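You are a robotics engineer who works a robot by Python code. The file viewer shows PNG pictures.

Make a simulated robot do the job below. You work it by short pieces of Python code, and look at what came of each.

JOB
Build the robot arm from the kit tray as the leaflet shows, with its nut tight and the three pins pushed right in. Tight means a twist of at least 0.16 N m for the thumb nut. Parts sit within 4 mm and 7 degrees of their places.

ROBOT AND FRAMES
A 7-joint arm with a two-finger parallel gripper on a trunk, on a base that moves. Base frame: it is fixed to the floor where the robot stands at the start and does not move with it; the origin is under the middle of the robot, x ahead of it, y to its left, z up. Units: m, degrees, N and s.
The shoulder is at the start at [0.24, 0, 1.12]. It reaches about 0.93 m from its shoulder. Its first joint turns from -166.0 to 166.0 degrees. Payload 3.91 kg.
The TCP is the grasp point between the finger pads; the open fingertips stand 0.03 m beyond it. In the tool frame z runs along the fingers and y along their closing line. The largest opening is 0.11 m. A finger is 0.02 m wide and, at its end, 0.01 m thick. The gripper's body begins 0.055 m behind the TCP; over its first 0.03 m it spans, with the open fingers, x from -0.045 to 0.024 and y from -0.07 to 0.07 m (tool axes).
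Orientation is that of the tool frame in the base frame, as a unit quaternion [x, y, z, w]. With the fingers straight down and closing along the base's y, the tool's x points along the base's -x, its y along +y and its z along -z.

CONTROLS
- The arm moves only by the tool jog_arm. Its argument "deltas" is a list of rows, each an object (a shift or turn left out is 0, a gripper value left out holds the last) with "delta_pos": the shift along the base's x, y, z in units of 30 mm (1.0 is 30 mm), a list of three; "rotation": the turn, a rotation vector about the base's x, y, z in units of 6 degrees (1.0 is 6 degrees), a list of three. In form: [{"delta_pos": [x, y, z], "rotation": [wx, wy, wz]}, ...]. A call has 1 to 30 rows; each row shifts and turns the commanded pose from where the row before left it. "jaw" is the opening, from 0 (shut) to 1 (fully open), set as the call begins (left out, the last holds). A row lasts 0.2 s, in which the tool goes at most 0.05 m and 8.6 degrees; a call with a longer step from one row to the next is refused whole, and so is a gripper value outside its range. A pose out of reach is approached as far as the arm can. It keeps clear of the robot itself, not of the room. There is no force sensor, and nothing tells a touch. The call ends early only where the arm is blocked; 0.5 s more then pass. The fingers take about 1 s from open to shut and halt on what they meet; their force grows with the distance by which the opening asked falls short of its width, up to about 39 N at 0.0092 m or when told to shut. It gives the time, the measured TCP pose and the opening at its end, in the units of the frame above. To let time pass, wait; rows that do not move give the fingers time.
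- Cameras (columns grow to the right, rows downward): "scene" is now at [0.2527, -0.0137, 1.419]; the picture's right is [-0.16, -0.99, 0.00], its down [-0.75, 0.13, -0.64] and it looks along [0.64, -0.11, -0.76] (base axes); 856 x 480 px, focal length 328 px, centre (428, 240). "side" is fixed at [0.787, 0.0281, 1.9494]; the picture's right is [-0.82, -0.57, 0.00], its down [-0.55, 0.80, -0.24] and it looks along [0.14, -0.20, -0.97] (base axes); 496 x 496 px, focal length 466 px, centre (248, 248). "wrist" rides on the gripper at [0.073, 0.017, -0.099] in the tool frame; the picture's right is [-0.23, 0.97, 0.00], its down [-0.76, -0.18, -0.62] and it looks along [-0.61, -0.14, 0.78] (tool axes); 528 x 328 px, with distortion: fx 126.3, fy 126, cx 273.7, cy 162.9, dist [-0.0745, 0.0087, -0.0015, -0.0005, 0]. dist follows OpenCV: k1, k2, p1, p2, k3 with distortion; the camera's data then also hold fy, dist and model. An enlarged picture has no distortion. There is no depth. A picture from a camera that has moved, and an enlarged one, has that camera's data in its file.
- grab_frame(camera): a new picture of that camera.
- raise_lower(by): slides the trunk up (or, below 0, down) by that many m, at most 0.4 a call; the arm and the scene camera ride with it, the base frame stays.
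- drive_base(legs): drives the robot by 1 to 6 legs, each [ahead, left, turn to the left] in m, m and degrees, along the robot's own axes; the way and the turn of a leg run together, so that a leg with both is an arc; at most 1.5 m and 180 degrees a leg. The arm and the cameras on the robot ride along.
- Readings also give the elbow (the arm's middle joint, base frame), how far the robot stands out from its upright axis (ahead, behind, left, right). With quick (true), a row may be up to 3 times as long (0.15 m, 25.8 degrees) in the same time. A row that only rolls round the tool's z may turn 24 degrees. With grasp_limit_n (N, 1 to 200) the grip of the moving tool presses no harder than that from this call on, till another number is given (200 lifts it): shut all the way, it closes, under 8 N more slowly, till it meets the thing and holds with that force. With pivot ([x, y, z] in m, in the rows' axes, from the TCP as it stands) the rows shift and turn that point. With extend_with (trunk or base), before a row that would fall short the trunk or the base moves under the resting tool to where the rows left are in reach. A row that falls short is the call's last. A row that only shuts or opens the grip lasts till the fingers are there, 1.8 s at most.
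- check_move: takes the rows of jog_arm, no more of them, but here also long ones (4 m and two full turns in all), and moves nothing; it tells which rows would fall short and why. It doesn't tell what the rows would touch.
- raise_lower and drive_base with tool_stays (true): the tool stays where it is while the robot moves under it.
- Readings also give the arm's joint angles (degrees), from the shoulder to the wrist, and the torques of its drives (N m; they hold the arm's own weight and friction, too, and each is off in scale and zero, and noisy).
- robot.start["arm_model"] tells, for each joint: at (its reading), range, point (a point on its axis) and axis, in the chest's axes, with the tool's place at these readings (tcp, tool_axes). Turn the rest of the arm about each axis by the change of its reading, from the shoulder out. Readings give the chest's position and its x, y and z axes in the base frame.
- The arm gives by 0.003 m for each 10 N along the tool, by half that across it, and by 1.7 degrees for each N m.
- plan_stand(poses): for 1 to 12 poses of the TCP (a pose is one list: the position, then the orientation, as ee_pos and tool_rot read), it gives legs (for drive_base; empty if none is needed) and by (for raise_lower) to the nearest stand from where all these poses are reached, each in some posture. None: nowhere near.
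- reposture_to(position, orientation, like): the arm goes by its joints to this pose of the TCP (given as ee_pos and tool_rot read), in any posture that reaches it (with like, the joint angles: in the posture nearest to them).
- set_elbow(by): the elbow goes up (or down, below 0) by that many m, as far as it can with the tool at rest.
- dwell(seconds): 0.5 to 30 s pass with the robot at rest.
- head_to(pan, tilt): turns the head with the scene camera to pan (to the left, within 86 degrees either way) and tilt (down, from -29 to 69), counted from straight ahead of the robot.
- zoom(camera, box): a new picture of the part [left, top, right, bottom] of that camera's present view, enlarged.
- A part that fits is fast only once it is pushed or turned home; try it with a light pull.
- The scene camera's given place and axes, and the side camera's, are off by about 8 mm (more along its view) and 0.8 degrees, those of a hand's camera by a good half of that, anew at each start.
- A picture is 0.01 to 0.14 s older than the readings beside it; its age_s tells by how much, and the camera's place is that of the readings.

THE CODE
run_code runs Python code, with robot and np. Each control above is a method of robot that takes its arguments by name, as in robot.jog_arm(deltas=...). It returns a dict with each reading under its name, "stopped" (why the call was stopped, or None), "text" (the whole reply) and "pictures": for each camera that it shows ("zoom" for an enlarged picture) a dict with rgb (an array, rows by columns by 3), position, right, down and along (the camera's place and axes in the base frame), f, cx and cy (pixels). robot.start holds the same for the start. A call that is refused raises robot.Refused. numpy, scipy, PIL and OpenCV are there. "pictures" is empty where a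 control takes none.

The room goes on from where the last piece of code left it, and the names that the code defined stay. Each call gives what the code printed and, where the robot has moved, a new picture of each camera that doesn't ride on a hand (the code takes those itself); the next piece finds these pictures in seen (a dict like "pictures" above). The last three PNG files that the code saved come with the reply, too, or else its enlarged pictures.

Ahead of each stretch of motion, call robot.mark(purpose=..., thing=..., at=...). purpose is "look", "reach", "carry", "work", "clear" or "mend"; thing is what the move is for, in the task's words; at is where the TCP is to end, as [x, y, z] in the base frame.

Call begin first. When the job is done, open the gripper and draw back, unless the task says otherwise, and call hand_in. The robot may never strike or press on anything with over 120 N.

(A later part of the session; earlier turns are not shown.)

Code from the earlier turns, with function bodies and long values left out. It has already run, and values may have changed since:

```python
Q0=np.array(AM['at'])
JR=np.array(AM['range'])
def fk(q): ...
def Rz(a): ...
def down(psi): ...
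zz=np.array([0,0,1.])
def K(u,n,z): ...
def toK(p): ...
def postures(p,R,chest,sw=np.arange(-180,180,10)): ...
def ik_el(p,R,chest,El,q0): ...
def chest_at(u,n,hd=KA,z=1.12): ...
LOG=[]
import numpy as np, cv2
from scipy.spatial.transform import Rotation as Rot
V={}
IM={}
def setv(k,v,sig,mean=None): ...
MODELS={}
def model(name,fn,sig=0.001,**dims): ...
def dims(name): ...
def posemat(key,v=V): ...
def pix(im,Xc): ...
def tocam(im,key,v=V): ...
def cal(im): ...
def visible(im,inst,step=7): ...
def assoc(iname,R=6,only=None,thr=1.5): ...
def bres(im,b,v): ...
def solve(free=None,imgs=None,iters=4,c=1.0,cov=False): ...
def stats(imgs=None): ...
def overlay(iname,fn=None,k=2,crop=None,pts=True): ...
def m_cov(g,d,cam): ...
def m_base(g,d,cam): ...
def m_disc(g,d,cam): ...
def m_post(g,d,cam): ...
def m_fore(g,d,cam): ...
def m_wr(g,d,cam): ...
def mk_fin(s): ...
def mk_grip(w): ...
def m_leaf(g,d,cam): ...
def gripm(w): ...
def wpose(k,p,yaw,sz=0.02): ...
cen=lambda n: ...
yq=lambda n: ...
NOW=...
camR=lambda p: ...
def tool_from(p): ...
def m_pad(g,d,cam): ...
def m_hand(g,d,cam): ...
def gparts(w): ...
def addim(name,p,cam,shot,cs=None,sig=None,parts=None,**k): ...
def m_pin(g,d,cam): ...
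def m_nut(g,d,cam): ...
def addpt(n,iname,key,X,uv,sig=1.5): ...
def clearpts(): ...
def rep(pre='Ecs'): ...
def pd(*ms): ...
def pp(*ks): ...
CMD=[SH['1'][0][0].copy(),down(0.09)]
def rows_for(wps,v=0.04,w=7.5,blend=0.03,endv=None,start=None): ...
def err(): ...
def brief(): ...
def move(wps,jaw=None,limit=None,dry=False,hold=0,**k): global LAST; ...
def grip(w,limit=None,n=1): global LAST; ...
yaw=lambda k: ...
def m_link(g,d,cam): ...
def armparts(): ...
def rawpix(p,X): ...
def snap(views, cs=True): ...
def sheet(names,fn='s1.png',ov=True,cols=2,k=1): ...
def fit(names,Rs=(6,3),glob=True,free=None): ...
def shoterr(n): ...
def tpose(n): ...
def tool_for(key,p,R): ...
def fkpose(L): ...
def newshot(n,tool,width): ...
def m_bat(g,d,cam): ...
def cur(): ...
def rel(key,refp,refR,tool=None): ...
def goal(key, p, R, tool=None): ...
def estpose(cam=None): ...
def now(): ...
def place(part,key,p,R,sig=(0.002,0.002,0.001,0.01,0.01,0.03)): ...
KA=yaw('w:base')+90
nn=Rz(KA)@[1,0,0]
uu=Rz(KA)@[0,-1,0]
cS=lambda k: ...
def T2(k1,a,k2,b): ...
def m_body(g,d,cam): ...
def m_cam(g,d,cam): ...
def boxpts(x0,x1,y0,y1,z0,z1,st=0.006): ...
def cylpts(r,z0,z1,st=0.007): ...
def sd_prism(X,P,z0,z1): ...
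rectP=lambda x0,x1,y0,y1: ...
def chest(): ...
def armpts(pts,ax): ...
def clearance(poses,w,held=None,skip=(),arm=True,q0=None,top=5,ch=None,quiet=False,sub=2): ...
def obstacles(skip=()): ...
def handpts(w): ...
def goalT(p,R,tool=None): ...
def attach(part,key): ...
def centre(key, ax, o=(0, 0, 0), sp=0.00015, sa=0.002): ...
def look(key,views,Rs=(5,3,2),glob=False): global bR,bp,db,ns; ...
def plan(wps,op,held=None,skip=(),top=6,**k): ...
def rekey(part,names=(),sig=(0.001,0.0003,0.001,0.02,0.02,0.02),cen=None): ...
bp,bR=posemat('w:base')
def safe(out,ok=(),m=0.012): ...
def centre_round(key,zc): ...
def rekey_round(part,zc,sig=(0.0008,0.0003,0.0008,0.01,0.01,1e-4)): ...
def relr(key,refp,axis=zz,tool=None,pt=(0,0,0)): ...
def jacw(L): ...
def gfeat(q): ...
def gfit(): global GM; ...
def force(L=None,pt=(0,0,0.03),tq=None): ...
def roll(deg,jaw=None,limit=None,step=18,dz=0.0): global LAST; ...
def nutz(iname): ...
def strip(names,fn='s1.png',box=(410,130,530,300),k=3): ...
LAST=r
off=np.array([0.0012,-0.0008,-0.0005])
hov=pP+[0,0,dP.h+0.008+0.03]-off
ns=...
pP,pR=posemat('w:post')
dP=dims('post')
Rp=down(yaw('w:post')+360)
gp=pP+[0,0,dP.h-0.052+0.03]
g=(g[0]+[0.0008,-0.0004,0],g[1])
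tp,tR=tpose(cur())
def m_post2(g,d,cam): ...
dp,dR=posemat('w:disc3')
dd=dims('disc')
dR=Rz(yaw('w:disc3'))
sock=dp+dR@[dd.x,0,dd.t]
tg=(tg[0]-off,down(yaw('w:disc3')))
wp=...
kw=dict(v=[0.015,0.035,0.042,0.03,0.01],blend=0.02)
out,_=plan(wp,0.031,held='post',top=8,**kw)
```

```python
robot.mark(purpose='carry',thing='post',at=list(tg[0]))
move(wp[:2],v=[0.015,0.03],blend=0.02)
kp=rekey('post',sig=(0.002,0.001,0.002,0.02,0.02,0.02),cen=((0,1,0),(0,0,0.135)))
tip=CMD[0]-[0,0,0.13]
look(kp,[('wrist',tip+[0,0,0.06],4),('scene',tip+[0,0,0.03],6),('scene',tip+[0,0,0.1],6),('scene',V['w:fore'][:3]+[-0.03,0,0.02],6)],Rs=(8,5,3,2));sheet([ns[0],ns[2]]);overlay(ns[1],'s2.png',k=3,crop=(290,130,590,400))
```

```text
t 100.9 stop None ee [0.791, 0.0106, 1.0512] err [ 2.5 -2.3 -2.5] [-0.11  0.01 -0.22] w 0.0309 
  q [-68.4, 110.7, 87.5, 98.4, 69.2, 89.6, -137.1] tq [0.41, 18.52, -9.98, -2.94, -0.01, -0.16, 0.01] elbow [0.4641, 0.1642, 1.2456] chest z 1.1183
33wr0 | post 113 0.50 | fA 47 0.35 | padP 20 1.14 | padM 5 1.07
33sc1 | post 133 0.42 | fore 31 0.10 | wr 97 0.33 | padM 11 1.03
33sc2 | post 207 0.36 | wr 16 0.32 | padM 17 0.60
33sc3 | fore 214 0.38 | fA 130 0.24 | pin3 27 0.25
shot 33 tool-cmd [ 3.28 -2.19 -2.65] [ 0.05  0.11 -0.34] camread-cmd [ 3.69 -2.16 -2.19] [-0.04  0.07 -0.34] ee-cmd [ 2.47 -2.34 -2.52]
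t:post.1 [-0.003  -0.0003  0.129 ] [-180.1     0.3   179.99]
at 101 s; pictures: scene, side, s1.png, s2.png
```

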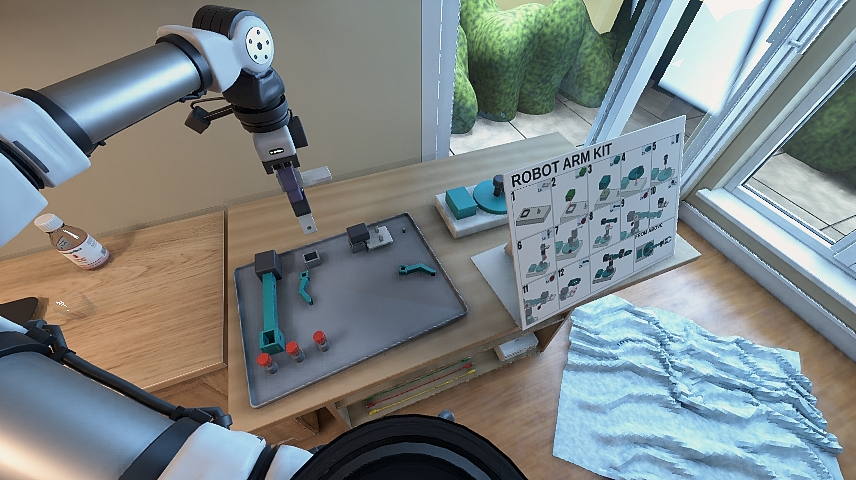

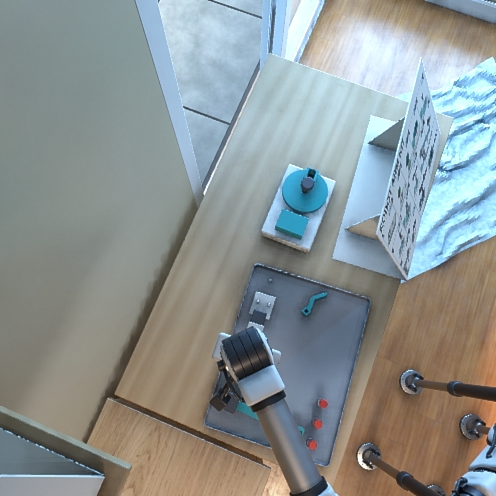

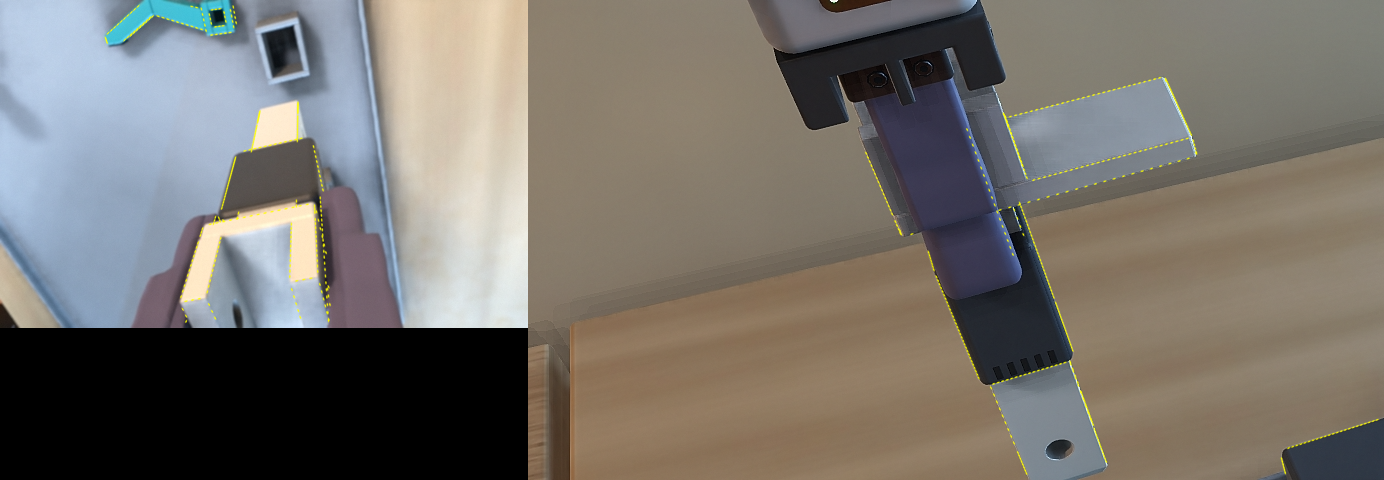

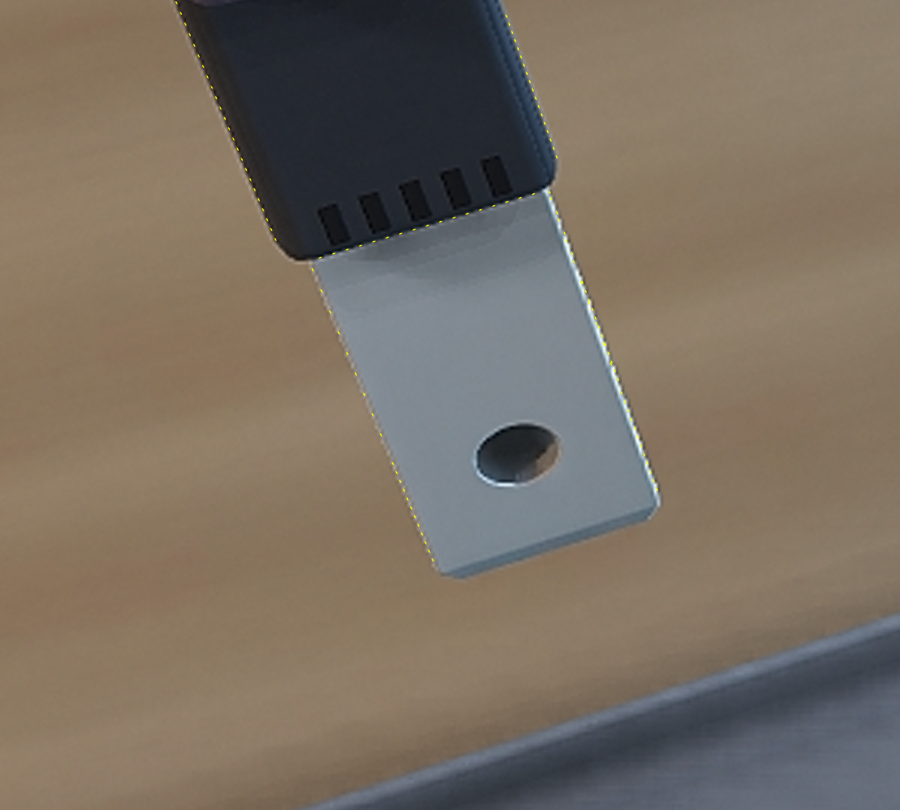

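```python
def m_post2(g,d,cam):
    m_post(g,d,cam);g.box(-d.pa,d.pa,-d.pb,d.pb,d.c,0.022,top=0,bot=0.6);g.occ(-0.01,0.01,-0.007,0.007,0,0.004)
    for s in(-1,1): g.circ((0,s*d.pb,d.hz0),d.hr,'y')
model('post2',m_post2,sig=[0.0002]*15+[0.001,0.001],**dims('post'),c=0.004,hz0=0.017)
fit(ns,(5,3,2),glob=False,free=['s:'+cur(),kp,'d:post2']);pd('post2');pp(kp)
tg=tool_for(kp,sock+[0,0,0.0298+0.008],dR);tg=(tg[0]-[0.0015,-0.0008,-0.001],down(yaw('w:disc3')))
wp=[(tg[0]+[0,0,0.045]-0.04*uu,tg[1]),(tg[0]+[0,0,0.032]+0.001*uu,tg[1]),(tg[0]+0.001*uu,tg[1])]
kw=dict(v=[0.042,0.025,0.009],blend=0.02)
out,_=plan(wp,0.031,held='post',top=5,**kw)
robot.mark(purpose='carry',thing='post',at=list(tg[0]))
move(wp,**kw)
kp=rekey('post',sig=(0.0005,0.0003,0.0005,0.005,0.01,0.005),cen=((0,1,0),(0,0,0.135)))
PV=[('wrist',sock+[0,0,0.05],6),('wrist',sock+[0,0,0.06]-0.02*uu,3),('scene',sock+[0,0,0.075]-0.03*uu,5),('scene',sock+[0,0,0.15],6),('side',sock+[0,0,0.02]-0.03*uu,6)]
look(kp,PV,Rs=(8,5,3,2),glob=True);dp=V['w:disc3'][:3];sock=dp+dR@[dd.x,0,dd.t];rel(kp,sock,dR);sheet(ns[:4])
```

```text
33wr0 | post 129 0.41 | fA 47 0.36 | padP 20 1.14 | padM 5 1.07
33sc1 | post 164 0.17 | fore 31 0.10 | wr 97 0.34 | padM 11 0.90
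33sc2 | post 232 0.17 | wr 16 0.32 | padM 17 0.68
33sc3 | fore 214 0.38 | fA 130 0.25 | pin3 27 0.26
post2 a=17.72 b=15.42 ib=9.37 h=150.32 z1=123.92 z0=117.22 L=64.07 hz=136.73 hr=4.12 sa=13.88 sb=14.80 s0=54.99 s1=102.16 pa=12.10 pb=9.06 c=3.09 hz0=16.59
t:post.1 [-0.003  -0.0001  0.1292] [-180.03    0.37  179.96]
17 rows
every row is in reach
clear: held-nut 5.6 @16 | held-disc 9.0 @17 | held-base 33.1 @17 | held-wr 47.5 @2 | forearm-leaflet 86.7 @17 | joint margin 11 q [   3.  105.  100.   48.   72.   93. -153.]
t 104.6 stop None ee [0.9101, -0.4448, 1.0314] err [ 0.4 -1.3 -1.1] [ 0.    0.   -0.26] w 0.0309 
  q [3.2, 105.5, 100.8, 48.0, 71.3, 92.6, -152.3] tq [1.35, 27.81, -7.81, -2.85, 0.1, -0.14, -0.08] elbow [0.6525, -0.1913, 1.2095] chest z 1.1188
34wr0 | disc 107 0.61 | base 13 1.57 | post 117 0.77 | nut 34 0.82 | padP 8 0.64 | padM 5 1.52
34wr1 | cov 5 0.42 | disc 103 0.67 | base 35 0.60 | post 92 0.51 | nut 22 0.62 | padP 18 1.09 | padM 3 0.77
34sc2 | cov 29 0.24 | disc 77 0.54 | base 4 1.09 | post 142 0.31 | nut 52 0.24 | padP 4 0.87 | padM 18 0.12
34sc3 | post 201 0.37 | nut 9 0.30 | padP 10 0.66 | padM 27 0.10
34si4 | cov 68 0.48 | disc 183 0.55 | base 53 0.76 | post 65 0.59 | nut 68 0.39
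shot 34 tool-cmd [ 1.58 -0.46  0.11] [ 0.02  0.03 -0.32] camread-cmd [ 1.48 -0.6  -0.44] [-0.06  0.02 -0.37] ee-cmd [ 0.42 -1.35 -1.05]
t:post.2 [-0.0029 -0.0002  0.1291] [-180.14    0.44  179.91]
rel mm [ 1.35 -0.04 39.09] deg [-0.17 -0.42 -0.23]
at 105 s; pictures: scene, side, s1.png
```

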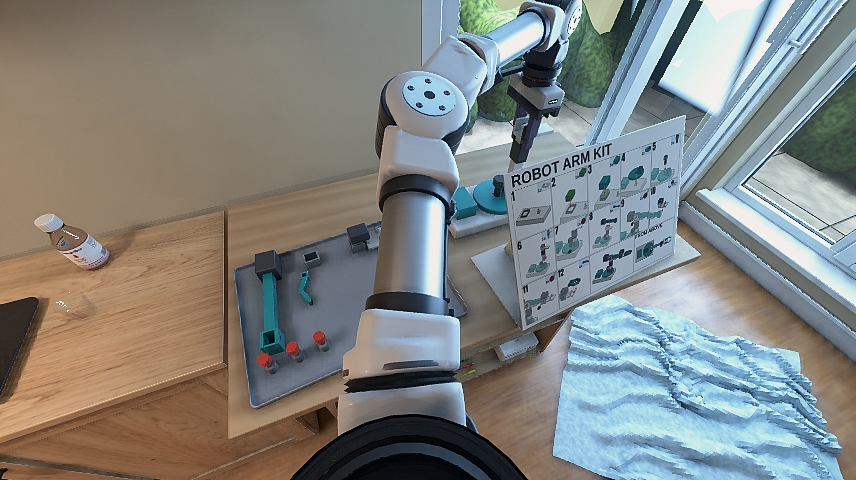

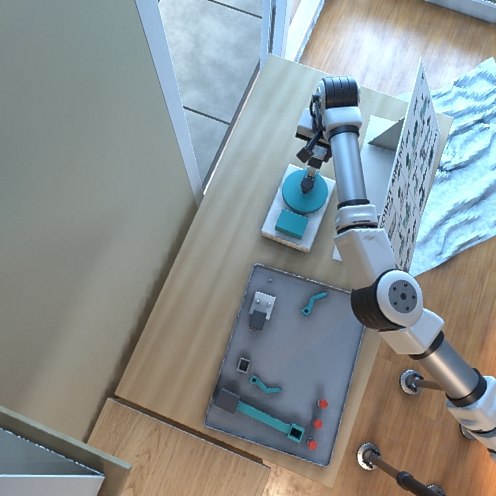

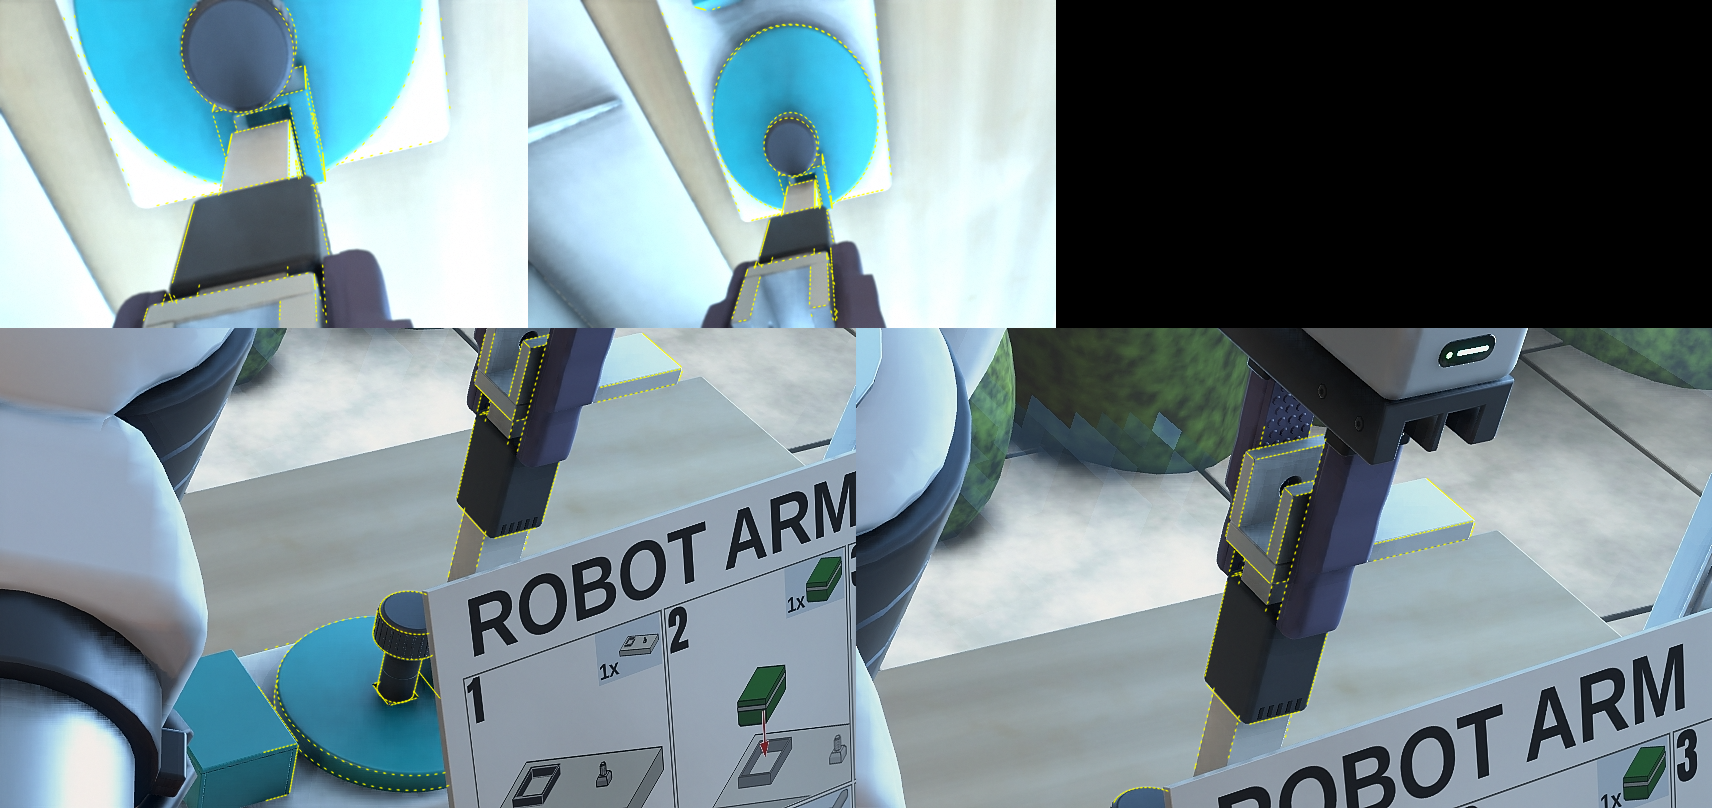

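```python
g1=goal(kp,sock+[0,0,0.034],dR);g2=goal(kp,sock+[0,0,0.0235],dR)
robot.mark(purpose='carry',thing='post',at=list(g2[0]-[0,0,0.024]))
move([g1,g2],v=[0.003,0.003],blend=0.004);force(pt=(0,0,0.129))
kp=rekey('post',sig=(0.0005,0.0003,0.0005,0.005,0.01,0.005),cen=((0,1,0),(0,0,0.135)))
look(kp,PV,Rs=(6,3,2));rel(kp,sock,dR);sheet([ns[0],ns[4]],ov=False)
```

```text
t 106.1 stop None ee [0.9099, -0.4432, 1.0163] err [ 0.7 -0.1 -0.6] [-0.02 -0.12 -0.08] w 0.0309 
  q [2.6, 104.6, 101.4, 49.5, 71.9, 91.3, -153.5] tq [0.6, 27.19, -7.73, -2.87, 0.04, 0.01, -0.01] elbow [0.6575, -0.1862, 1.2028] chest z 1.1188
force by hand u,n,z [-0.4 -0.2  0.1] j7 0.07
35wr0 | disc 97 0.75 | base 13 1.51 | post 114 0.95 | nut 30 1.00 | padP 10 1.31 | padM 4 1.53
35wr1 | disc 96 0.84 | base 26 0.72 | post 89 0.61 | nut 25 0.92 | padP 20 1.01
35sc2 | cov 40 0.27 | disc 76 0.60 | base 6 0.84 | post 147 0.32 | nut 52 0.37 | padP 6 0.85 | padM 23 0.10
35sc3 | post 172 0.38 | nut 9 0.70 | padP 11 0.53 | padM 27 0.14
35si4 | cov 68 0.50 | disc 171 0.88 | base 40 1.05 | post 45 0.52 | nut 68 0.39
shot 35 tool-cmd [1.75 0.18 0.17] [-0.06 -0.03 -0.04] camread-cmd [ 1.61  0.43 -0.11] [-0.06 -0.04 -0.08] ee-cmd [ 0.65 -0.07 -0.58]
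t:post.3 [-0.003  -0.0003  0.129 ] [-180.14    0.46  179.91]
rel mm [-0.37  0.4  23.66] deg [ 0.05 -0.11  0.27]
at 106 s; pictures: scene, side, s1.png
```

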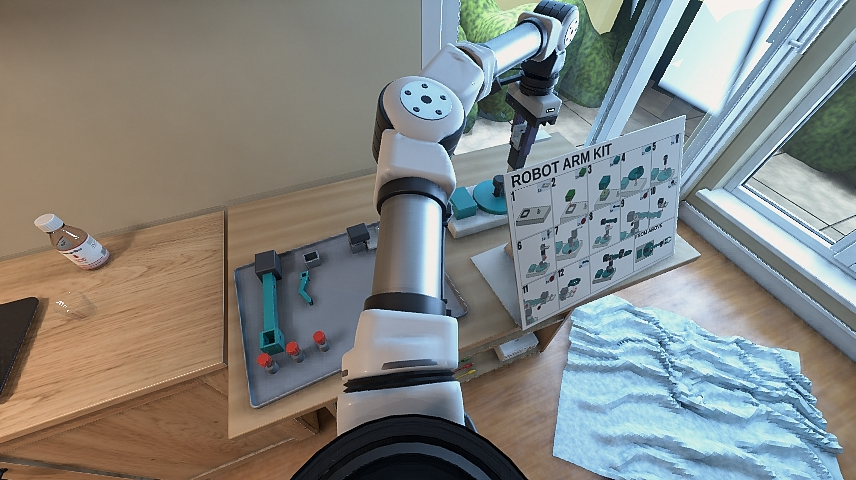

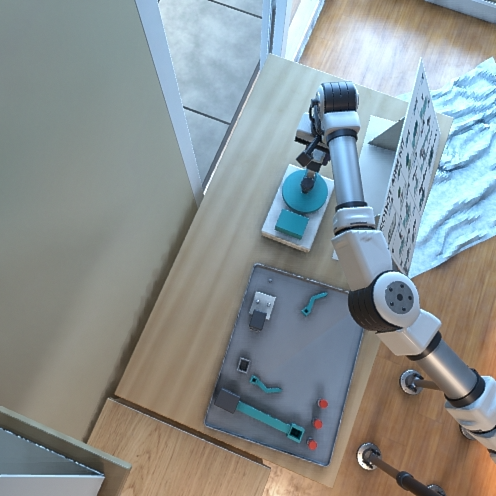

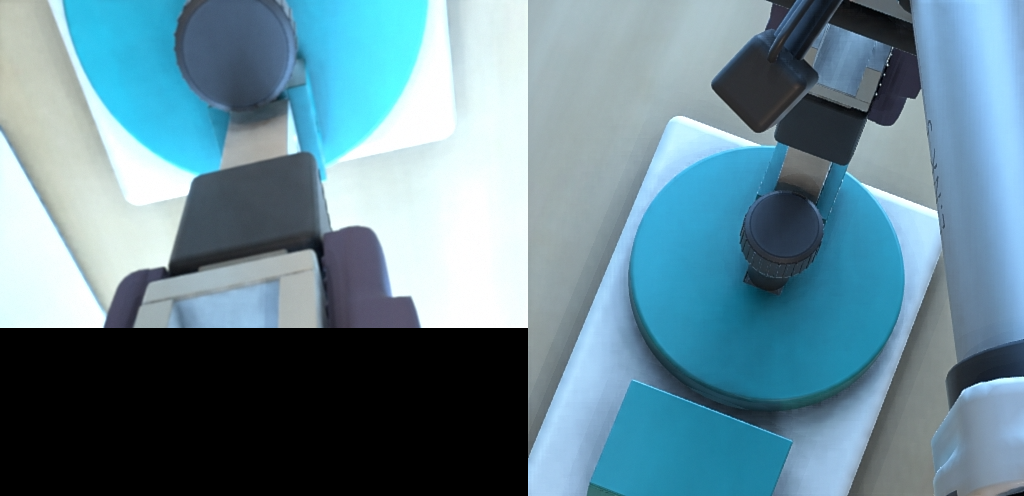

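```python
g2=(CMD[0]+[0,0,-0.02366-0.0018]+0.0002*uu-0.0002*nn,CMD[1])
robot.mark(purpose='carry',thing='post',at=list(g2[0]))
move([g2],v=0.005,blend=0.005);force(pt=(0,0,0.129))
kp=rekey('post',sig=(0.0005,0.0003,0.001,0.005,0.01,0.005),cen=((0,1,0),(0,0,0.135)))
look(kp,PV,Rs=(6,3,2));rel(kp,sock,dR);sheet([ns[0],ns[2]],ov=False)
```

```text
t 107.6 stop None ee [0.9092, -0.4438, 0.993] err [ 0.1 -0.4  1.6] [ 0.   -0.28  0.08] w 0.0309 
  q [2.0, 103.1, 102.1, 51.3, 72.8, 89.1, -154.4] tq [0.6, 25.27, -6.63, -1.92, -0.1, 0.06, -0.11] elbow [0.6565, -0.1833, 1.195] chest z 1.1196
force by hand u,n,z [-0.4 -0.6 -3.2] j7 -0.03
36wr0 | disc 97 0.76 | base 16 1.35 | post 105 0.83 | nut 36 0.51 | padP 11 1.10 | padM 3 1.12
36wr1 | disc 94 0.89 | base 34 0.52 | post 79 0.47 | nut 31 0.79 | padP 18 0.87 | padM 4 1.04
36sc2 | cov 44 0.25 | disc 77 0.55 | base 6 0.77 | post 120 0.29 | nut 52 0.42 | padP 8 0.70 | padM 21 0.10
36sc3 | post 143 0.31 | nut 8 0.52 | padP 9 0.74 | padM 26 0.05
36si4 | cov 68 0.48 | disc 153 0.93 | base 37 1.00 | post 9 0.84 | nut 68 0.38
shot 36 tool-cmd [1.62 0.2  2.97] [-0.06 -0.28  0.01] camread-cmd [ 1.35 -0.04  2.67] [-0.07 -0.28 -0.05] ee-cmd [ 0.1  -0.43  1.58]
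t:post.4 [-0.0029 -0.0001  0.1293] [-180.1     0.43  179.94]
rel mm [-0.12  0.73  0.73] deg [ 0.33 -0.13  0.3 ]
at 108 s; pictures: scene, side, s1.png
```

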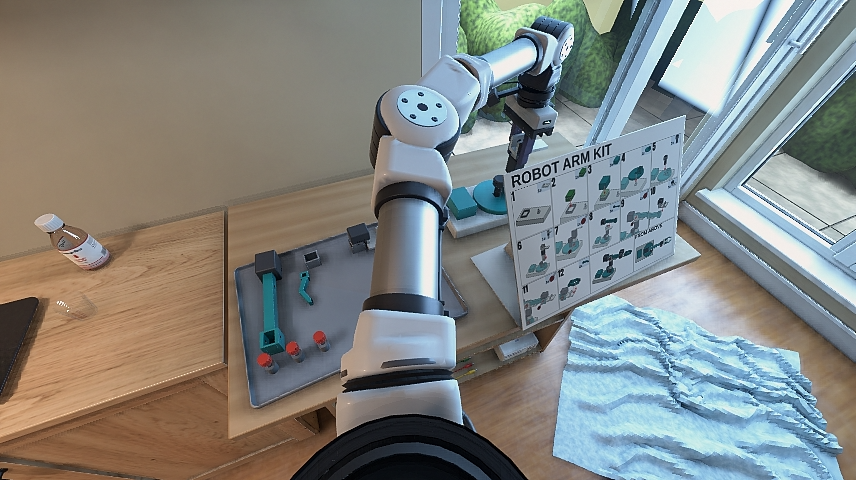

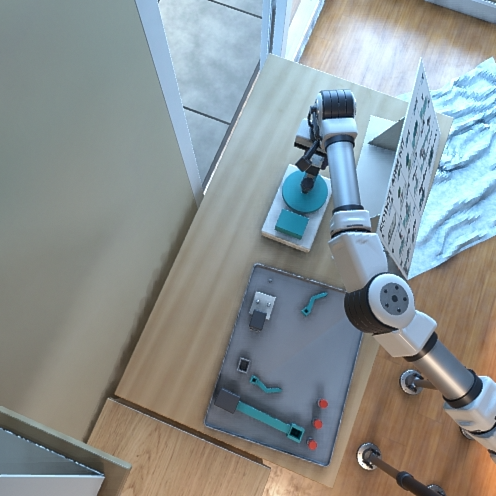

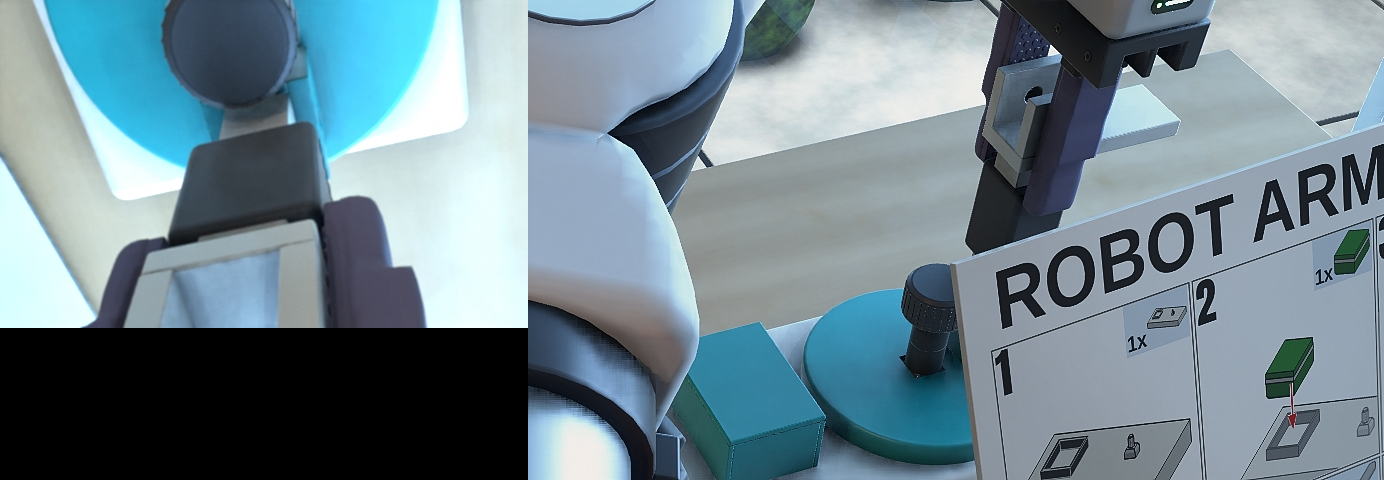

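```python
tp,tR=tpose(cur());a,A=posemat(kp);postp,postR=tp+tR@a,tR@A
NOWp=NOW['post'];place('post','w:post2',sock+[0,0,0.0004],dR,sig=(0.0005,0.0005,0.0005,0.01,0.01,0.01))
DU=dR[:,0];DN=dR[:,1];dd=dims('disc')
H1=dp+dR@[dd.x,-dd.b,dd.hz]   # mouth of the first hole
def pin_tool(U,s,th,ph,uz,gap=0.001):
    # U: underside centre of the head; pin points along DN; th: lean to the front, ph: lean to the left
    t,f=np.radians(th),np.radians(ph);up_=np.cos(f)*zz-np.sin(f)*DU
    z=-(np.cos(t)*up_-np.sin(t)*DN);x=s*(np.cos(t)*DN+np.sin(t)*up_);R=np.c_[x,np.cross(z,x),z]
    ux=s*(0.01+((0.03-uz)*np.sin(t)+gap)/np.cos(t));return U-R@np.array([ux,0,uz]),R
def sph(r,n=150):
    i=np.arange(n)+0.5;a=np.arccos(1-2*i/n);b=np.pi*(1+5**.5)*i;return r*np.c_[np.cos(b)*np.sin(a),np.sin(b)*np.sin(a),np.cos(a)]
def handclear(p,R,w,O):
    H=handpts(w);H['wristball']=sph(0.052)+[0,0,-0.205];o={}
    for k,X in H.items():
        X=X@R.T+p;c=X.mean(0);rad=np.linalg.norm(X-c,axis=1).max()
        for n,op,oR,prs in O:
            cl=((c-op)@oR)[None];prs=[pr for pr in prs if sd_prism(cl,*pr)[0]<rad+0.03]
            if prs:o[k,n]=min(sd_prism((X-op)@oR,*pr).min() for pr in prs)
    return o
O=[o for o in obstacles() if o[0] in('leaflet','strut','leafplate','table','post','nut','disc','cov','base')]
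def fmt(o,n=4): return ' '.join('%s-%s %.0f'%(*k,v*1000) for k,v in sorted(o.items(),key=lambda a:a[1])[:n])
res=[]
for s in(-1,1):
  for th in(8,13,18,23):
    for ph in(-20,0,15,30,40):
        e=handclear(*pin_tool(H1,s,th,ph,0.025),0.022,O);b=handclear(*pin_tool(H1-0.040*DN,s,th,ph,0.025),0.018,O)
        nf=lambda o:{k:v for k,v in o.items() if k[0]!='finger'}
        res.append((min(min(nf(e).values()),min(nf(b).values())),s,th,ph,fmt(nf(e),3),fmt(nf(b),3)))
for r_ in sorted(res,reverse=True)[:14]: print('%.0f'%(r_[0]*1000),r_[1:4],'| END',r_[4],'| START',r_[5])
```

```text
2 (1, 13, 40) | END rail-post 7 rail-cov 22 rail-nut 30 | START wristball-leaflet 2 bump-strut 30 rail-strut 44
-0 (1, 8, 40) | END rail-post -0 rail-cov 22 rail-nut 27 | START wristball-leaflet 19 rail-cov 30 bump-strut 39
-0 (1, 8, 30) | END rail-post -0 flange-post 22 camera-post 23 | START wristball-leaflet 11 camera-post 16 bracket-post 30
-1 (1, 8, 0) | END flange-post -0 rail-post 0 bracket-post 5 | START camera-post -1 bracket-post 3 wristball-leaflet 5
-2 (1, 8, 15) | END flange-post -1 rail-post 0 camera-post 5 | START camera-post -2 bracket-post 3 wristball-leaflet 6
-2 (-1, 8, 40) | END rail-post 2 rail-cov 22 bump-post 27 | START camera-strut -2 bracket-strut 12 wristball-leaflet 18
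-2 (1, 8, -20) | END rail-post 0 flange-post 4 camera-post 13 | START wristball-leaflet -2 camera-post 1 bracket-post 14
-3 (-1, 13, 40) | END rail-post 9 camera-strut 13 rail-cov 22 | START camera-strut -3 bracket-strut 0 wristball-leaflet 2
-3 (-1, 8, 30) | END rail-post 2 bump-post 13 flange-post 22 | START camera-strut -3 wristball-leaflet 8 bracket-strut 14
-3 (1, 23, 15) | END wristball-leaflet -3 camera-post 3 bracket-post 8 | START flange-leaflet -3 wristball-leaflet -1 camera-post 18
-3 (1, 13, 30) | END rail-post 7 camera-post 19 flange-post 28 | START wristball-leaflet -3 camera-post 16 flange-leaflet 27
-3 (1, 18, -20) | END wristball-leaflet -3 camera-post 8 rail-post 15 | START wristball-leaflet -2 flange-leaflet 1 camera-post 11
-3 (-1, 13, 30) | END rail-post 9 bump-post 14 camera-strut 18 | START camera-strut -3 wristball-leaflet -3 bracket-strut -0
-3 (-1, 18, 15) | END bump-post -1 wristball-leaflet 4 camera-strut 16 | START wristball-leaflet -3 flange-leaflet 6 camera-leaflet 6
at 108 s; pictures: none, as the robot has not moved
```

```python
print({k:v for k,v in robot.check_move(deltas=[dict(delta_pos=[0,0,1])]).items()})
for s,th in((1,10),(1,13),(-1,8)):
  print('option',s,'theta',th)
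  for dep in(0,10,20,30,41):
    row=[]
    for ph in(30,40,50,60,70):
        o=handclear(*pin_tool(H1-dep/1000*DN,s,th,ph,0.026),0.022 if dep==0 else 0.018,O);k,v=min(((k,v) for k,v in o.items() if k[0]!='finger'),key=lambda a:a[1]);f=min(v for k,v in o.items() if k in(('finger','disc'),('finger','base'),('finger','nut'))) if dep else None
        if dep==0:
            p,R=pin_tool(H1,s,th,ph,0.026);f=(handpts(0.022)['finger']@R.T+p)[:,2].min()-(dp[2]+dd.t)
        row.append('%d:%s-%s %.0f f%.0f'%(ph,k[0][:3],k[1][:4],v*1000,f*1000))
    print('  ',dep,' | '.join(row))
```

```text
{'stopped': None, 'text': 'every row is in reach', 'every row is in reach': '', 'pictures': {}}
option 1 theta 10
   0 30:rai-post 2 f-0 | 40:rai-post 2 f-3 | 50:rai-cov 8 f-4 | 60:rai-cov -5 f-5 | 70:rai-cov -13 f-6
   10 30:rai-post 12 f1 | 40:rai-post 12 f-1 | 50:rai-cov 8 f-3 | 60:rai-cov -5 f-3 | 70:rai-cov -5 f-4
   20 30:cam-post 16 f1 | 40:rai-post 22 f-1 | 50:rai-cov 8 f-2 | 60:rai-cov 4 f-3 | 70:rai-base 3 f-3
   30 30:wri-leaf 13 f2 | 40:wri-leaf 21 f1 | 50:rai-cov 15 f-1 | 60:rai-cov 13 f-2 | 70:rai-base 4 f-2
   41 30:wri-leaf 4 f4 | 40:wri-leaf 11 f4 | 50:rai-cov 25 f5 | 60:rai-base 21 f5 | 70:rai-base 4 f5
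option 1 theta 13
   0 30:rai-post 6 f-1 | 40:rai-post 6 f-4 | 50:rai-cov 8 f-5 | 60:rai-cov -5 f-6 | 70:rai-cov -8 f-6
   10 30:rai-post 16 f-0 | 40:rai-post 16 f-2 | 50:rai-cov 8 f-3 | 60:rai-cov -1 f-4 | 70:rai-cov 0 f-4
   20 30:wri-leaf 9 f0 | 40:wri-leaf 19 f-1 | 50:rai-cov 11 f-2 | 60:rai-cov 8 f-3 | 70:rai-base 3 f-3
   30 30:wri-leaf -0 f2 | 40:wri-leaf 10 f0 | 50:rai-cov 19 f-1 | 60:rai-cov 18 f-2 | 70:rai-base 4 f-2
   41 30:wri-leaf -4 f4 | 40:wri-leaf 1 f4 | 50:wri-leaf 18 f5 | 60:bum-stru 20 f5 | 70:rai-base 4 f6
option -1 theta 8
   0 30:rai-post 1 f0 | 40:rai-post 1 f-2 | 50:rai-cov 8 f-4 | 60:rai-cov -5 f-5 | 70:rai-cov -14 f-6
   10 30:rai-post 11 f1 | 40:rai-post 11 f-1 | 50:rai-cov 8 f-2 | 60:rai-cov -5 f-3 | 70:rai-cov -6 f-3
   20 30:cam-stru 13 f2 | 40:cam-stru 11 f-0 | 50:rai-cov 8 f-2 | 60:rai-cov 3 f-2 | 70:rai-cov 3 f-3
   30 30:cam-stru 4 f3 | 40:cam-stru 5 f1 | 50:cam-stru 8 f-1 | 60:cam-stru 12 f-2 | 70:rai-base 4 f-2
   41 30:cam-stru -2 f5 | 40:cam-stru -2 f4 | 50:cam-stru 2 f5 | 60:cam-stru 12 f5 | 70:rai-base 4 f4
at 108 s; pictures: scene, side
```

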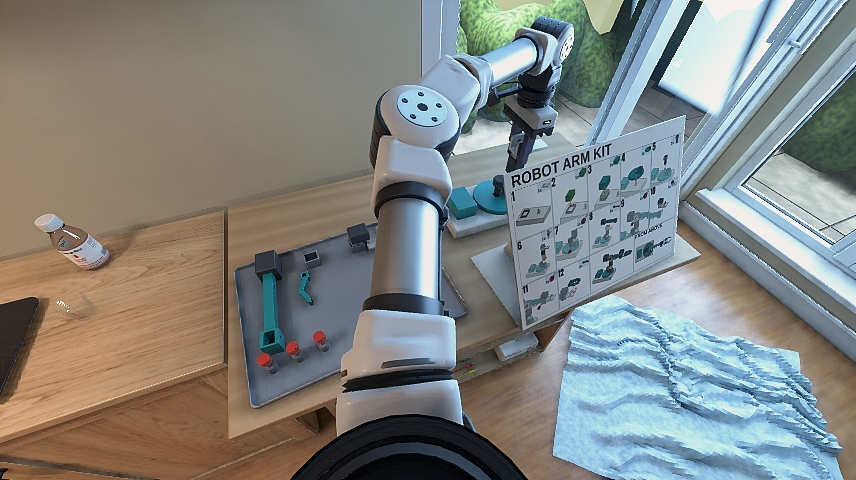

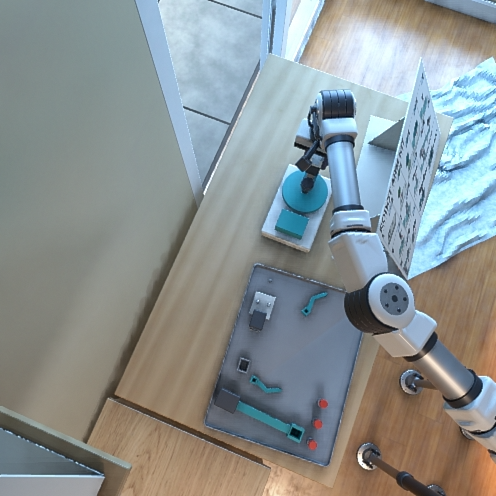

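```python
def nullv(q):
    p,R,pts,ax=fk(q);J=np.r_[np.cross(ax,p-pts).T,ax.T];n=np.linalg.svd(J)[2][-1];return n*np.sign(n[2])
QS=[];
for p_,R_,L in LOG:
    q=np.array(L['joint angles'])
    if not QS or np.abs(q-QS[-1]).max()>8: QS.append(q)
QS=np.array(QS);NV_=np.array([nullv(q) for q in QS]);mid=JR.mean(1);half=(JR[:,1]-JR[:,0])/2
print(np.c_[QS,(NV_*(QS-Q0)).sum(1),(NV_*(QS-mid)).sum(1),(NV_*(QS-mid)/half**2).sum(1)*1e4,(NV_*((QS-mid)/half)**3/half).sum(1)*1e4].round(1))
# motion along the null direction between logged postures
print([round(float(((QS[i+1]-QS[i])@nullv((QS[i]+QS[i+1])/2))),1) for i in range(len(QS)-1)])
```

```text
[[ -78.5   99.2   93.7  140.9   87.    80.5  107.4   19.9   -4.8   13.9   10.7]
 [ -21.   100.3  101.6   78.7   77.7   80.9   21.9   22.6    9.4   17.8   15. ]
 [ -51.4  106.4  101.6  130.6   84.7   70.6   -5.2   31.8    3.3   22.4   27. ]
 [ -21.7   96.4   97.    79.3   82.3   84.3  110.5   21.2    6.1   14.5    8.9]
 [ -68.3  105.7  101.7  116.5   80.6   72.8  -60.7   17.    -3.9   18.6   24.3]
 [   0.8   94.9   98.8   53.3   80.9   85.6   24.    17.8    6.5   12.9    8.2]
 [ -41.3  103.4  102.9   94.2   77.4   76.4  -69.6   14.3   -1.    17.    20.1]
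 [  -3.4  104.5  110.1   60.7   67.5   80.3 -160.4   10.1    3.9   16.6   16.5]
 [  -5.2   97.5   99.8   61.1   78.4   84.9    7.6   18.4    7.9   14.8   10.6]
 [  -5.4   94.4   94.5   60.7   83.6   88.3  163.1   17.2    5.    12.     6.3]
 [  -3.9  102.4  108.9   61.3   69.8   79.8 -161.5   10.     2.1   15.4   14.8]
 [  -5.6   94.1   94.3   61.2   84.3   88.1  163.    16.4    3.6   11.4    5.8]
 [  -3.4  102.9  109.9   60.9   68.9   79.5 -161.1   10.7    3.1   15.9   15.6]
 [  -5.3   95.2   96.3   60.9   82.3   87.    97.4   17.9    5.8   12.8    6.8]
 [  -5.5   94.2   94.6   61.1   84.1   87.9  163.1   17.     4.3   11.7    6.2]
 [  -4.2  101.4  107.3   61.2   71.6   80.6 -145.5   11.5    2.8   15.1   14.9]
 [  -4.8   98.3  101.9   60.9   76.8   83.7  -56.6   16.1    5.7   14.5   12.5]
 [  -4.8   98.   101.4   60.8   77.3   84.1  -46.5   16.4    5.8   14.4   11.9]
 [ -70.   107.9   90.6  100.1   72.4   86.1 -136.3  -20.1  -16.8   12.5   13.8]
 [   3.2  105.5  100.8   48.    71.3   92.6 -152.3    6.2    3.3   13.9   10.6]]
[5.4, -0.0, -3.9, -3.8, -0.2, 0.8, 1.3, 0.4, -0.0, -3.5, 2.3, -1.6, 0.9, -0.0, -2.7, -0.0, -0.0, -13.4, 3.9]
at 108 s; pictures: none, as the robot has not moved
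```

```python
def ik(p,R,q0,chest,w=0.002):
    cp,cR=chest;pl=cR.T@(p-cp);Rl=cR.T@R;q=np.array(q0,float)
    for it in range(12):
        a,b,pts,ax=fk(q);e=np.r_[pl-a,Rot.from_matrix(Rl@b.T).as_rotvec()]
        J=np.r_[np.cross(ax,a-pts).T,ax.T];Ji=J.T@np.linalg.inv(J@J.T+1e-6*np.eye(6));dq=np.degrees(Ji@e)
        if it==0:
            over=np.maximum(q-(JR[:,1]-18),0)-np.maximum((JR[:,0]+18)-q,0);dq-=0.5*(np.eye(7)-Ji@J)@over
        q=q+dq*min(1,25/max(np.abs(dq).max(),1e-9))
        if it and np.linalg.norm(e)<1e-5: break
    return q,np.linalg.norm(e),fk(q)[2]@cR.T+cp
def pick_tool(pin,s,th,beta,uz,gap=0.001):
    U=V['w:'+pin][:3]+[0,0,dims('pin').z0];t=np.radians(th);h=Rz(beta)@nn
    z=np.cos(t)*h-np.sin(t)*zz;x=s*(-np.cos(t)*zz-np.sin(t)*h);R=np.c_[x,np.cross(z,x),z]
    ux=s*(0.01+((0.03-uz)*np.sin(t)+gap)/np.cos(t));return U-R@np.array([ux,0,uz]),R
def pose_at(p,R,ch,sw,qg):
    El=postures(p,R,ch,[sw])[0][1];q,e=ik_el(p,R,ch,El,np.array(qg,float));return q
print(fmt(handclear(*pin_tool(H1,1,6,26,0.026),0.022,O)))
for th in(4,6,8):
  for ph in(20,25,30):
    print(th,ph,' || '.join(fmt(handclear(*pin_tool(H1-dep/1000*DN,1,th,ph,0.026),0.02,O),3) for dep in(9,41)))
for us,nS in((-0.24,-0.49),(-0.2,-0.48)):
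    ch2=chest_at(us,nS-0.24,KA,1.119);print('stand',us,nS)
    for nm,(p,R),qg in(('pick3',pick_tool('pin3',1,6,-20,0.026),[-130,100,130,130,-40,35,0]),('pick1',pick_tool('pin1',1,6,-20,0.026),[-130,100,130,130,-40,35,0]),('start',pin_tool(H1-0.041*DN,1,6,26,0.026),[-30,100,100,110,80,50,-80]),('end',pin_tool(H1-0.009*DN,1,6,26,0.026),[-30,100,100,110,80,50,-80])):
        for sw in(55,70,85):
            q=pose_at(p,R,ch2,sw,qg);print(nm,sw,toK(ch2[1]@fk(q)[2][3]+ch2[0]).round(2),end=' ');clearance([(p,R)],0.02,skip=('pin3','pin1'),q0=q,ch=ch2,top=4)
```

```text
rail-post -3 finger-disc 1 finger-nut 3 finger-post 6
4 20 rail-post 2 camera-post 3 flange-post 4 || camera-post -1 finger-disc 7 bracket-post 9
4 25 rail-post 2 finger-disc 3 finger-nut 11 || camera-post 3 finger-disc 5 bracket-post 18
4 30 rail-post 2 finger-disc 2 finger-nut 11 || finger-disc 4 camera-post 13 finger-base 17
6 20 camera-post 3 finger-disc 4 rail-post 6 || camera-post 0 finger-disc 7 bracket-post 9
6 25 finger-disc 3 rail-post 5 camera-post 10 || finger-disc 5 camera-post 6 wristball-leaflet 14
6 30 finger-disc 1 rail-post 5 finger-nut 12 || finger-disc 4 wristball-leaflet 15 camera-post 16
8 20 camera-post 2 finger-disc 3 rail-post 9 || camera-post -0 finger-disc 6 wristball-leaflet 7
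8 25 finger-disc 2 rail-post 8 camera-post 9 || wristball-leaflet 5 finger-disc 5 camera-post 6
8 30 finger-disc 1 rail-post 8 finger-nut 13 || finger-disc 4 wristball-leaflet 9 camera-post 16
stand -0.24 -0.49
pick3 55 [-0.54 -0.68  1.15] clear: finger-pin2 6.0 @0 | camera-table 8.8 @0 | finger-holder3 15.2 @0 | finger-holder2 18.6 @0 | joint margin 10 q [-127.   99.  137.  128.  -43.   38.  -16.]
pick3 70 [-0.51 -0.73  1.09] clear: finger-pin2 6.0 @0 | camera-table 8.8 @0 | finger-holder3 15.2 @0 | finger-holder2 18.6 @0 | joint margin 17 q [-136.   89.  130.  128.  -20.   31.  -36.]
pick3 85 [-0.47 -0.76  1.03] clear: finger-pin2 6.0 @0 | camera-table 8.8 @0 | finger-holder3 15.2 @0 | finger-holder2 18.6 @0 | joint margin 19 q [-144.   79.  124.  128.   10.   30.  -62.]
pick1 55 [-0.55 -0.68  1.15] clear: camera-table 15.2 @0 | finger-holder1 15.2 @0 | finger-pin2 15.2 @0 | finger-fore 18.0 @0 | joint margin 14 q [-126.   98.  133.  113.  -33.   46.  -32.]
pick1 70 [-0.52 -0.72  1.09] clear: camera-table 15.2 @0 | finger-holder1 15.2 @0 | finger-pin2 15.2 @0 | finger-fore 18.0 @0 | joint margin 22 q [-134.   89.  125.  113.  -13.   42.  -48.]
pick1 85 [-0.49 -0.74  1.03] clear: camera-table 15.2 @0 | finger-holder1 15.2 @0 | finger-pin2 15.2 @0 | finger-fore 18.0 @0 | joint margin 24 q [-140.   78.  117.  113.    9.   41.  -67.]
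start 55 [-0.37 -0.19  1.27] clear: finger-disc 4.9 @0 | wrist-leaflet 7.4 @0 | camera-post 8.4 @0 | finger-base 17.8 @0 | joint margin 8 q [-29. 116. 113. 117.  77.  33. -82.]
start 70 [-0.4  -0.18  1.2 ] clear: finger-disc 4.9 @0 | camera-post 8.4 @0 | wrist-leaflet 9.8 @0 | finger-base 17.8 @0 | joint margin 19 q [-33. 105. 104. 117.  86.  44. -85.]
start 85 [-0.42 -0.17  1.13] clear: finger-disc 4.9 @0 | camera-post 8.4 @0 | wrist-leaflet 9.2 @0 | finger-base 17.8 @0 | joint margin 30 q [-35.  92.  96. 117.  94.  57. -85.]
end 55 [-0.36 -0.18  1.26] clear: finger-disc 2.4 @0 | rail-post 5.1 @0 | finger-nut 12.0 @0 | camera-post 12.4 @0 | joint margin 9 q [-27. 115. 114. 111.  71.  34. -74.]
end 70 [-0.39 -0.17  1.2 ] clear: finger-disc 2.4 @0 | rail-post 5.1 @0 | finger-nut 12.0 @0 | camera-post 12.4 @0 | joint margin 20 q [-31. 104. 105. 111.  82.  45. -78.]
end 85 [-0.41 -0.17  1.13] clear: finger-disc 2.4 @0 | rail-post 5.1 @0 | finger-nut 12.0 @0 | camera-post 12.4 @0 | joint margin 32 q [-33.  92.  96. 111.  91.  57. -79.]
stand -0.2 -0.48
pick3 55 [-0.5  -0.68  1.15] clear: finger-pin2 6.0 @0 | camera-table 8.8 @0 | finger-holder3 15.2 @0 | finger-holder2 18.6 @0 | joint margin 12 q [-128.   99.  135.  122.  -36.   42.  -25.]
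pick3 70 [-0.47 -0.72  1.09] clear: finger-pin2 6.0 @0 | camera-table 8.8 @0 | finger-holder3 15.2 @0 | finger-holder2 18.6 @0 | joint margin 19 q [-136.   89.  128.  122.  -15.   36.  -43.]
pick3 85 [-0.43 -0.74  1.03] clear: finger-pin2 6.0 @0 | camera-table 8.8 @0 | finger-holder3 15.2 @0 | finger-holder2 18.6 @0 | joint margin 20 q [-144.   79.  121.  122.   11.   36.  -65.]
pick1 55 [-0.51 -0.67  1.14] clear: camera-table 15.2 @0 | finger-holder1 15.2 @0 | finger-pin2 15.2 @0 | finger-fore 18.0 @0 | joint margin 15 q [-125.   98.  132.  106.  -29.   51.  -38.]
pick1 70 [-0.48 -0.7   1.09] clear: camera-table 15.2 @0 | finger-holder1 15.2 @0 | finger-pin2 15.2 @0 | finger-fore 18.0 @0 | joint margin 24 q [-133.   88.  123.  106.  -11.   47.  -52.]
pick1 85 [-0.46 -0.72  1.03] clear: camera-table 15.2 @0 | finger-holder1 15.2 @0 | finger-pin2 15.2 @0 | finger-fore 18.0 @0 | joint margin 26 q [-138.   78.  115.  106.    9.   47.  -69.]
start 55 [-0.36 -0.19  1.27] clear: finger-disc 4.9 @0 | wrist-leaflet 5.5 @0 | camera-post 8.4 @0 | finger-base 17.8 @0 | joint margin 8 q [-36. 116. 112. 122.  77.  32. -79.]
start 70 [-0.4  -0.19  1.2 ] clear: finger-disc 4.9 @0 | wrist-leaflet 6.4 @0 | camera-post 8.4 @0 | finger-base 17.8 @0 | joint margin 19 q [-39. 105. 104. 122.  86.  44. -82.]
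start 85 [-0.41 -0.19  1.13] clear: finger-disc 4.9 @0 | wrist-leaflet 6.8 @0 | camera-post 8.4 @0 | finger-base 17.8 @0 | joint margin 25 q [-42.  92.  96. 122.  93.  57. -82.]
end 55 [-0.35 -0.19  1.27] clear: finger-disc 2.4 @0 | rail-post 5.1 @0 | finger-nut 12.0 @0 | camera-post 12.4 @0 | joint margin 8 q [-34. 116. 113. 116.  71.  33. -71.]
end 70 [-0.39 -0.18  1.2 ] clear: finger-disc 2.4 @0 | rail-post 5.1 @0 | finger-nut 12.0 @0 | camera-post 12.4 @0 | joint margin 19 q [-38. 105. 105. 116.  82.  44. -76.]
end 85 [-0.4  -0.18  1.13] clear: finger-disc 2.4 @0 | rail-post 5.1 @0 | finger-nut 12.0 @0 | camera-post 12.4 @0 | joint margin 31 q [-40.  92.  96. 116.  90.  57. -77.]
at 108 s; pictures: none, as the robot has not moved
```

```python
up1=CMD[0]+[0,0,0.085]
robot.mark(purpose='clear',thing='post',at=list(up1))
grip(0.046)
out,qend=plan([(up1,CMD[1])],0.046,v=0.03,blend=0.02);safe(out,[('finger','post')])
move([(up1,CMD[1])],v=0.03,blend=0.02)
ns=snap([('scene',sock+[0,0,0.1]-0.02*uu,5),('side',sock+[0,0,0.05]-0.02*uu,6),('wrist',sock+[0,0,0.1],4)])
cv=fit(ns,(6,3,2));pp('w:post2');print('post rel',(dR.T@(V['w:post2'][:3]-sock)*1000).round(2))
c1=np.array([0.0678,-0.1373,0]);c2=K(-0.24,-0.73,0);dW=c2-c1;turn=KA-0.09;leg=Rz(-(0.09+turn/2))@dW/np.sinc(np.radians(turn)/2/np.pi);print(c2,leg,turn)
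# sweep of the arm during the drive
q=np.array(LAST['joint angles'])
for t in np.linspace(0,1,6):
    hd=0.09+turn*t;c=c1+Rz(0.09+turn*t/2)@leg*t;chs=(c+Rz(hd)@[0.14,0,0]+[0,0,1.119],Rz(hd));p,R,_,_=fk(q)
    clearance([(chs[1]@p+chs[0],chs[1]@R)],0.046,q0=q,ch=chs,top=3)
sheet(ns,cols=3)
```

```text
t 108.5 stop None ee [0.9101, -0.4429, 0.9909] err [ 1.   0.5 -0.5] [-0.05  0.2  -0.01] w 0.0462 
  q [2.2, 102.8, 102.2, 50.7, 72.6, 89.4, -154.1] tq [1.65, 26.61, -7.72, -2.48, -0.14, -0.02, -0.05] elbow [0.6601, -0.1866, 1.1935] chest z 1.1194
5 rows
every row is in reach
clear: finger-post 5.8 @0 | rail-post 31.1 @0 | bump-post 34.1 @0 | finger-nut 51.2 @0 | forearm-leaflet 65.9 @0 | finger-disc 67.7 @0 | joint margin 16 q [   5.  108.  100.   44.   71.   97. -151.]
t 109.9 stop None ee [0.9103, -0.4454, 1.076] err [ 1.2 -2.  -0.4] [-0.07  0.36 -0.08] w 0.0462 
  q [5.7, 108.3, 100.2, 42.4, 70.4, 97.2, -150.3] tq [0.67, 26.61, -6.4, -2.77, 0.1, -0.08, -0.07] elbow [0.6491, -0.2047, 1.2258] chest z 1.1194
37sc0 | disc 16 0.38 | post 190 0.22 | nut 52 0.26 | padP 10 0.14 | padM 12 0.38
37si1 | cov 33 0.28 | disc 173 0.66 | base 57 0.68 | post 196 0.37 | nut 68 0.39
37wr2 | disc 80 0.61 | base 18 0.66 | post 64 0.38 | nut 25 0.64 | padP 14 1.35 | padM 21 0.13
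w:post2 [ 0.9116 -0.4452  0.8649] [ -0.08  -0.16 -76.69]
post rel [-0.18  0.28  0.5 ]
[ 0.1391 -0.341   0.    ] [ 0.048  -0.2109  0.    ] 12.755377575793165
clear: finger-post 31.1 @0 | forearm-leaflet 105.8 @0 | joint margin 16 q [   6.  108.  100.   42.   71.   97. -150.]
clear: finger-post 30.3 @0 | forearm-leaflet 103.0 @0 | joint margin 16 q [   6.  108.  100.   42.   71.   97. -150.]
clear: finger-post 30.4 @0 | forearm-leaflet 100.1 @0 | joint margin 16 q [   6.  108.  100.   42.   71.   97. -150.]
clear: finger-post 34.6 @0 | upper-leaflet 96.5 @0 | forearm-leaflet 96.5 @0 | joint margin 16 q [   6.  108.  100.   42.   71.   97. -150.]
clear: finger-post 50.2 @0 | upper-leaflet 86.2 @0 | forearm-leaflet 93.1 @0 | joint margin 16 q [   6.  108.  100.   42.   71.   97. -150.]
clear: finger-post 70.8 @0 | upper-leaflet 76.9 @0 | forearm-leaflet 88.8 @0 | joint margin 16 q [   6.  108.  100.   42.   71.   97. -150.]
at 110 s; pictures: scene, side, s1.png
```

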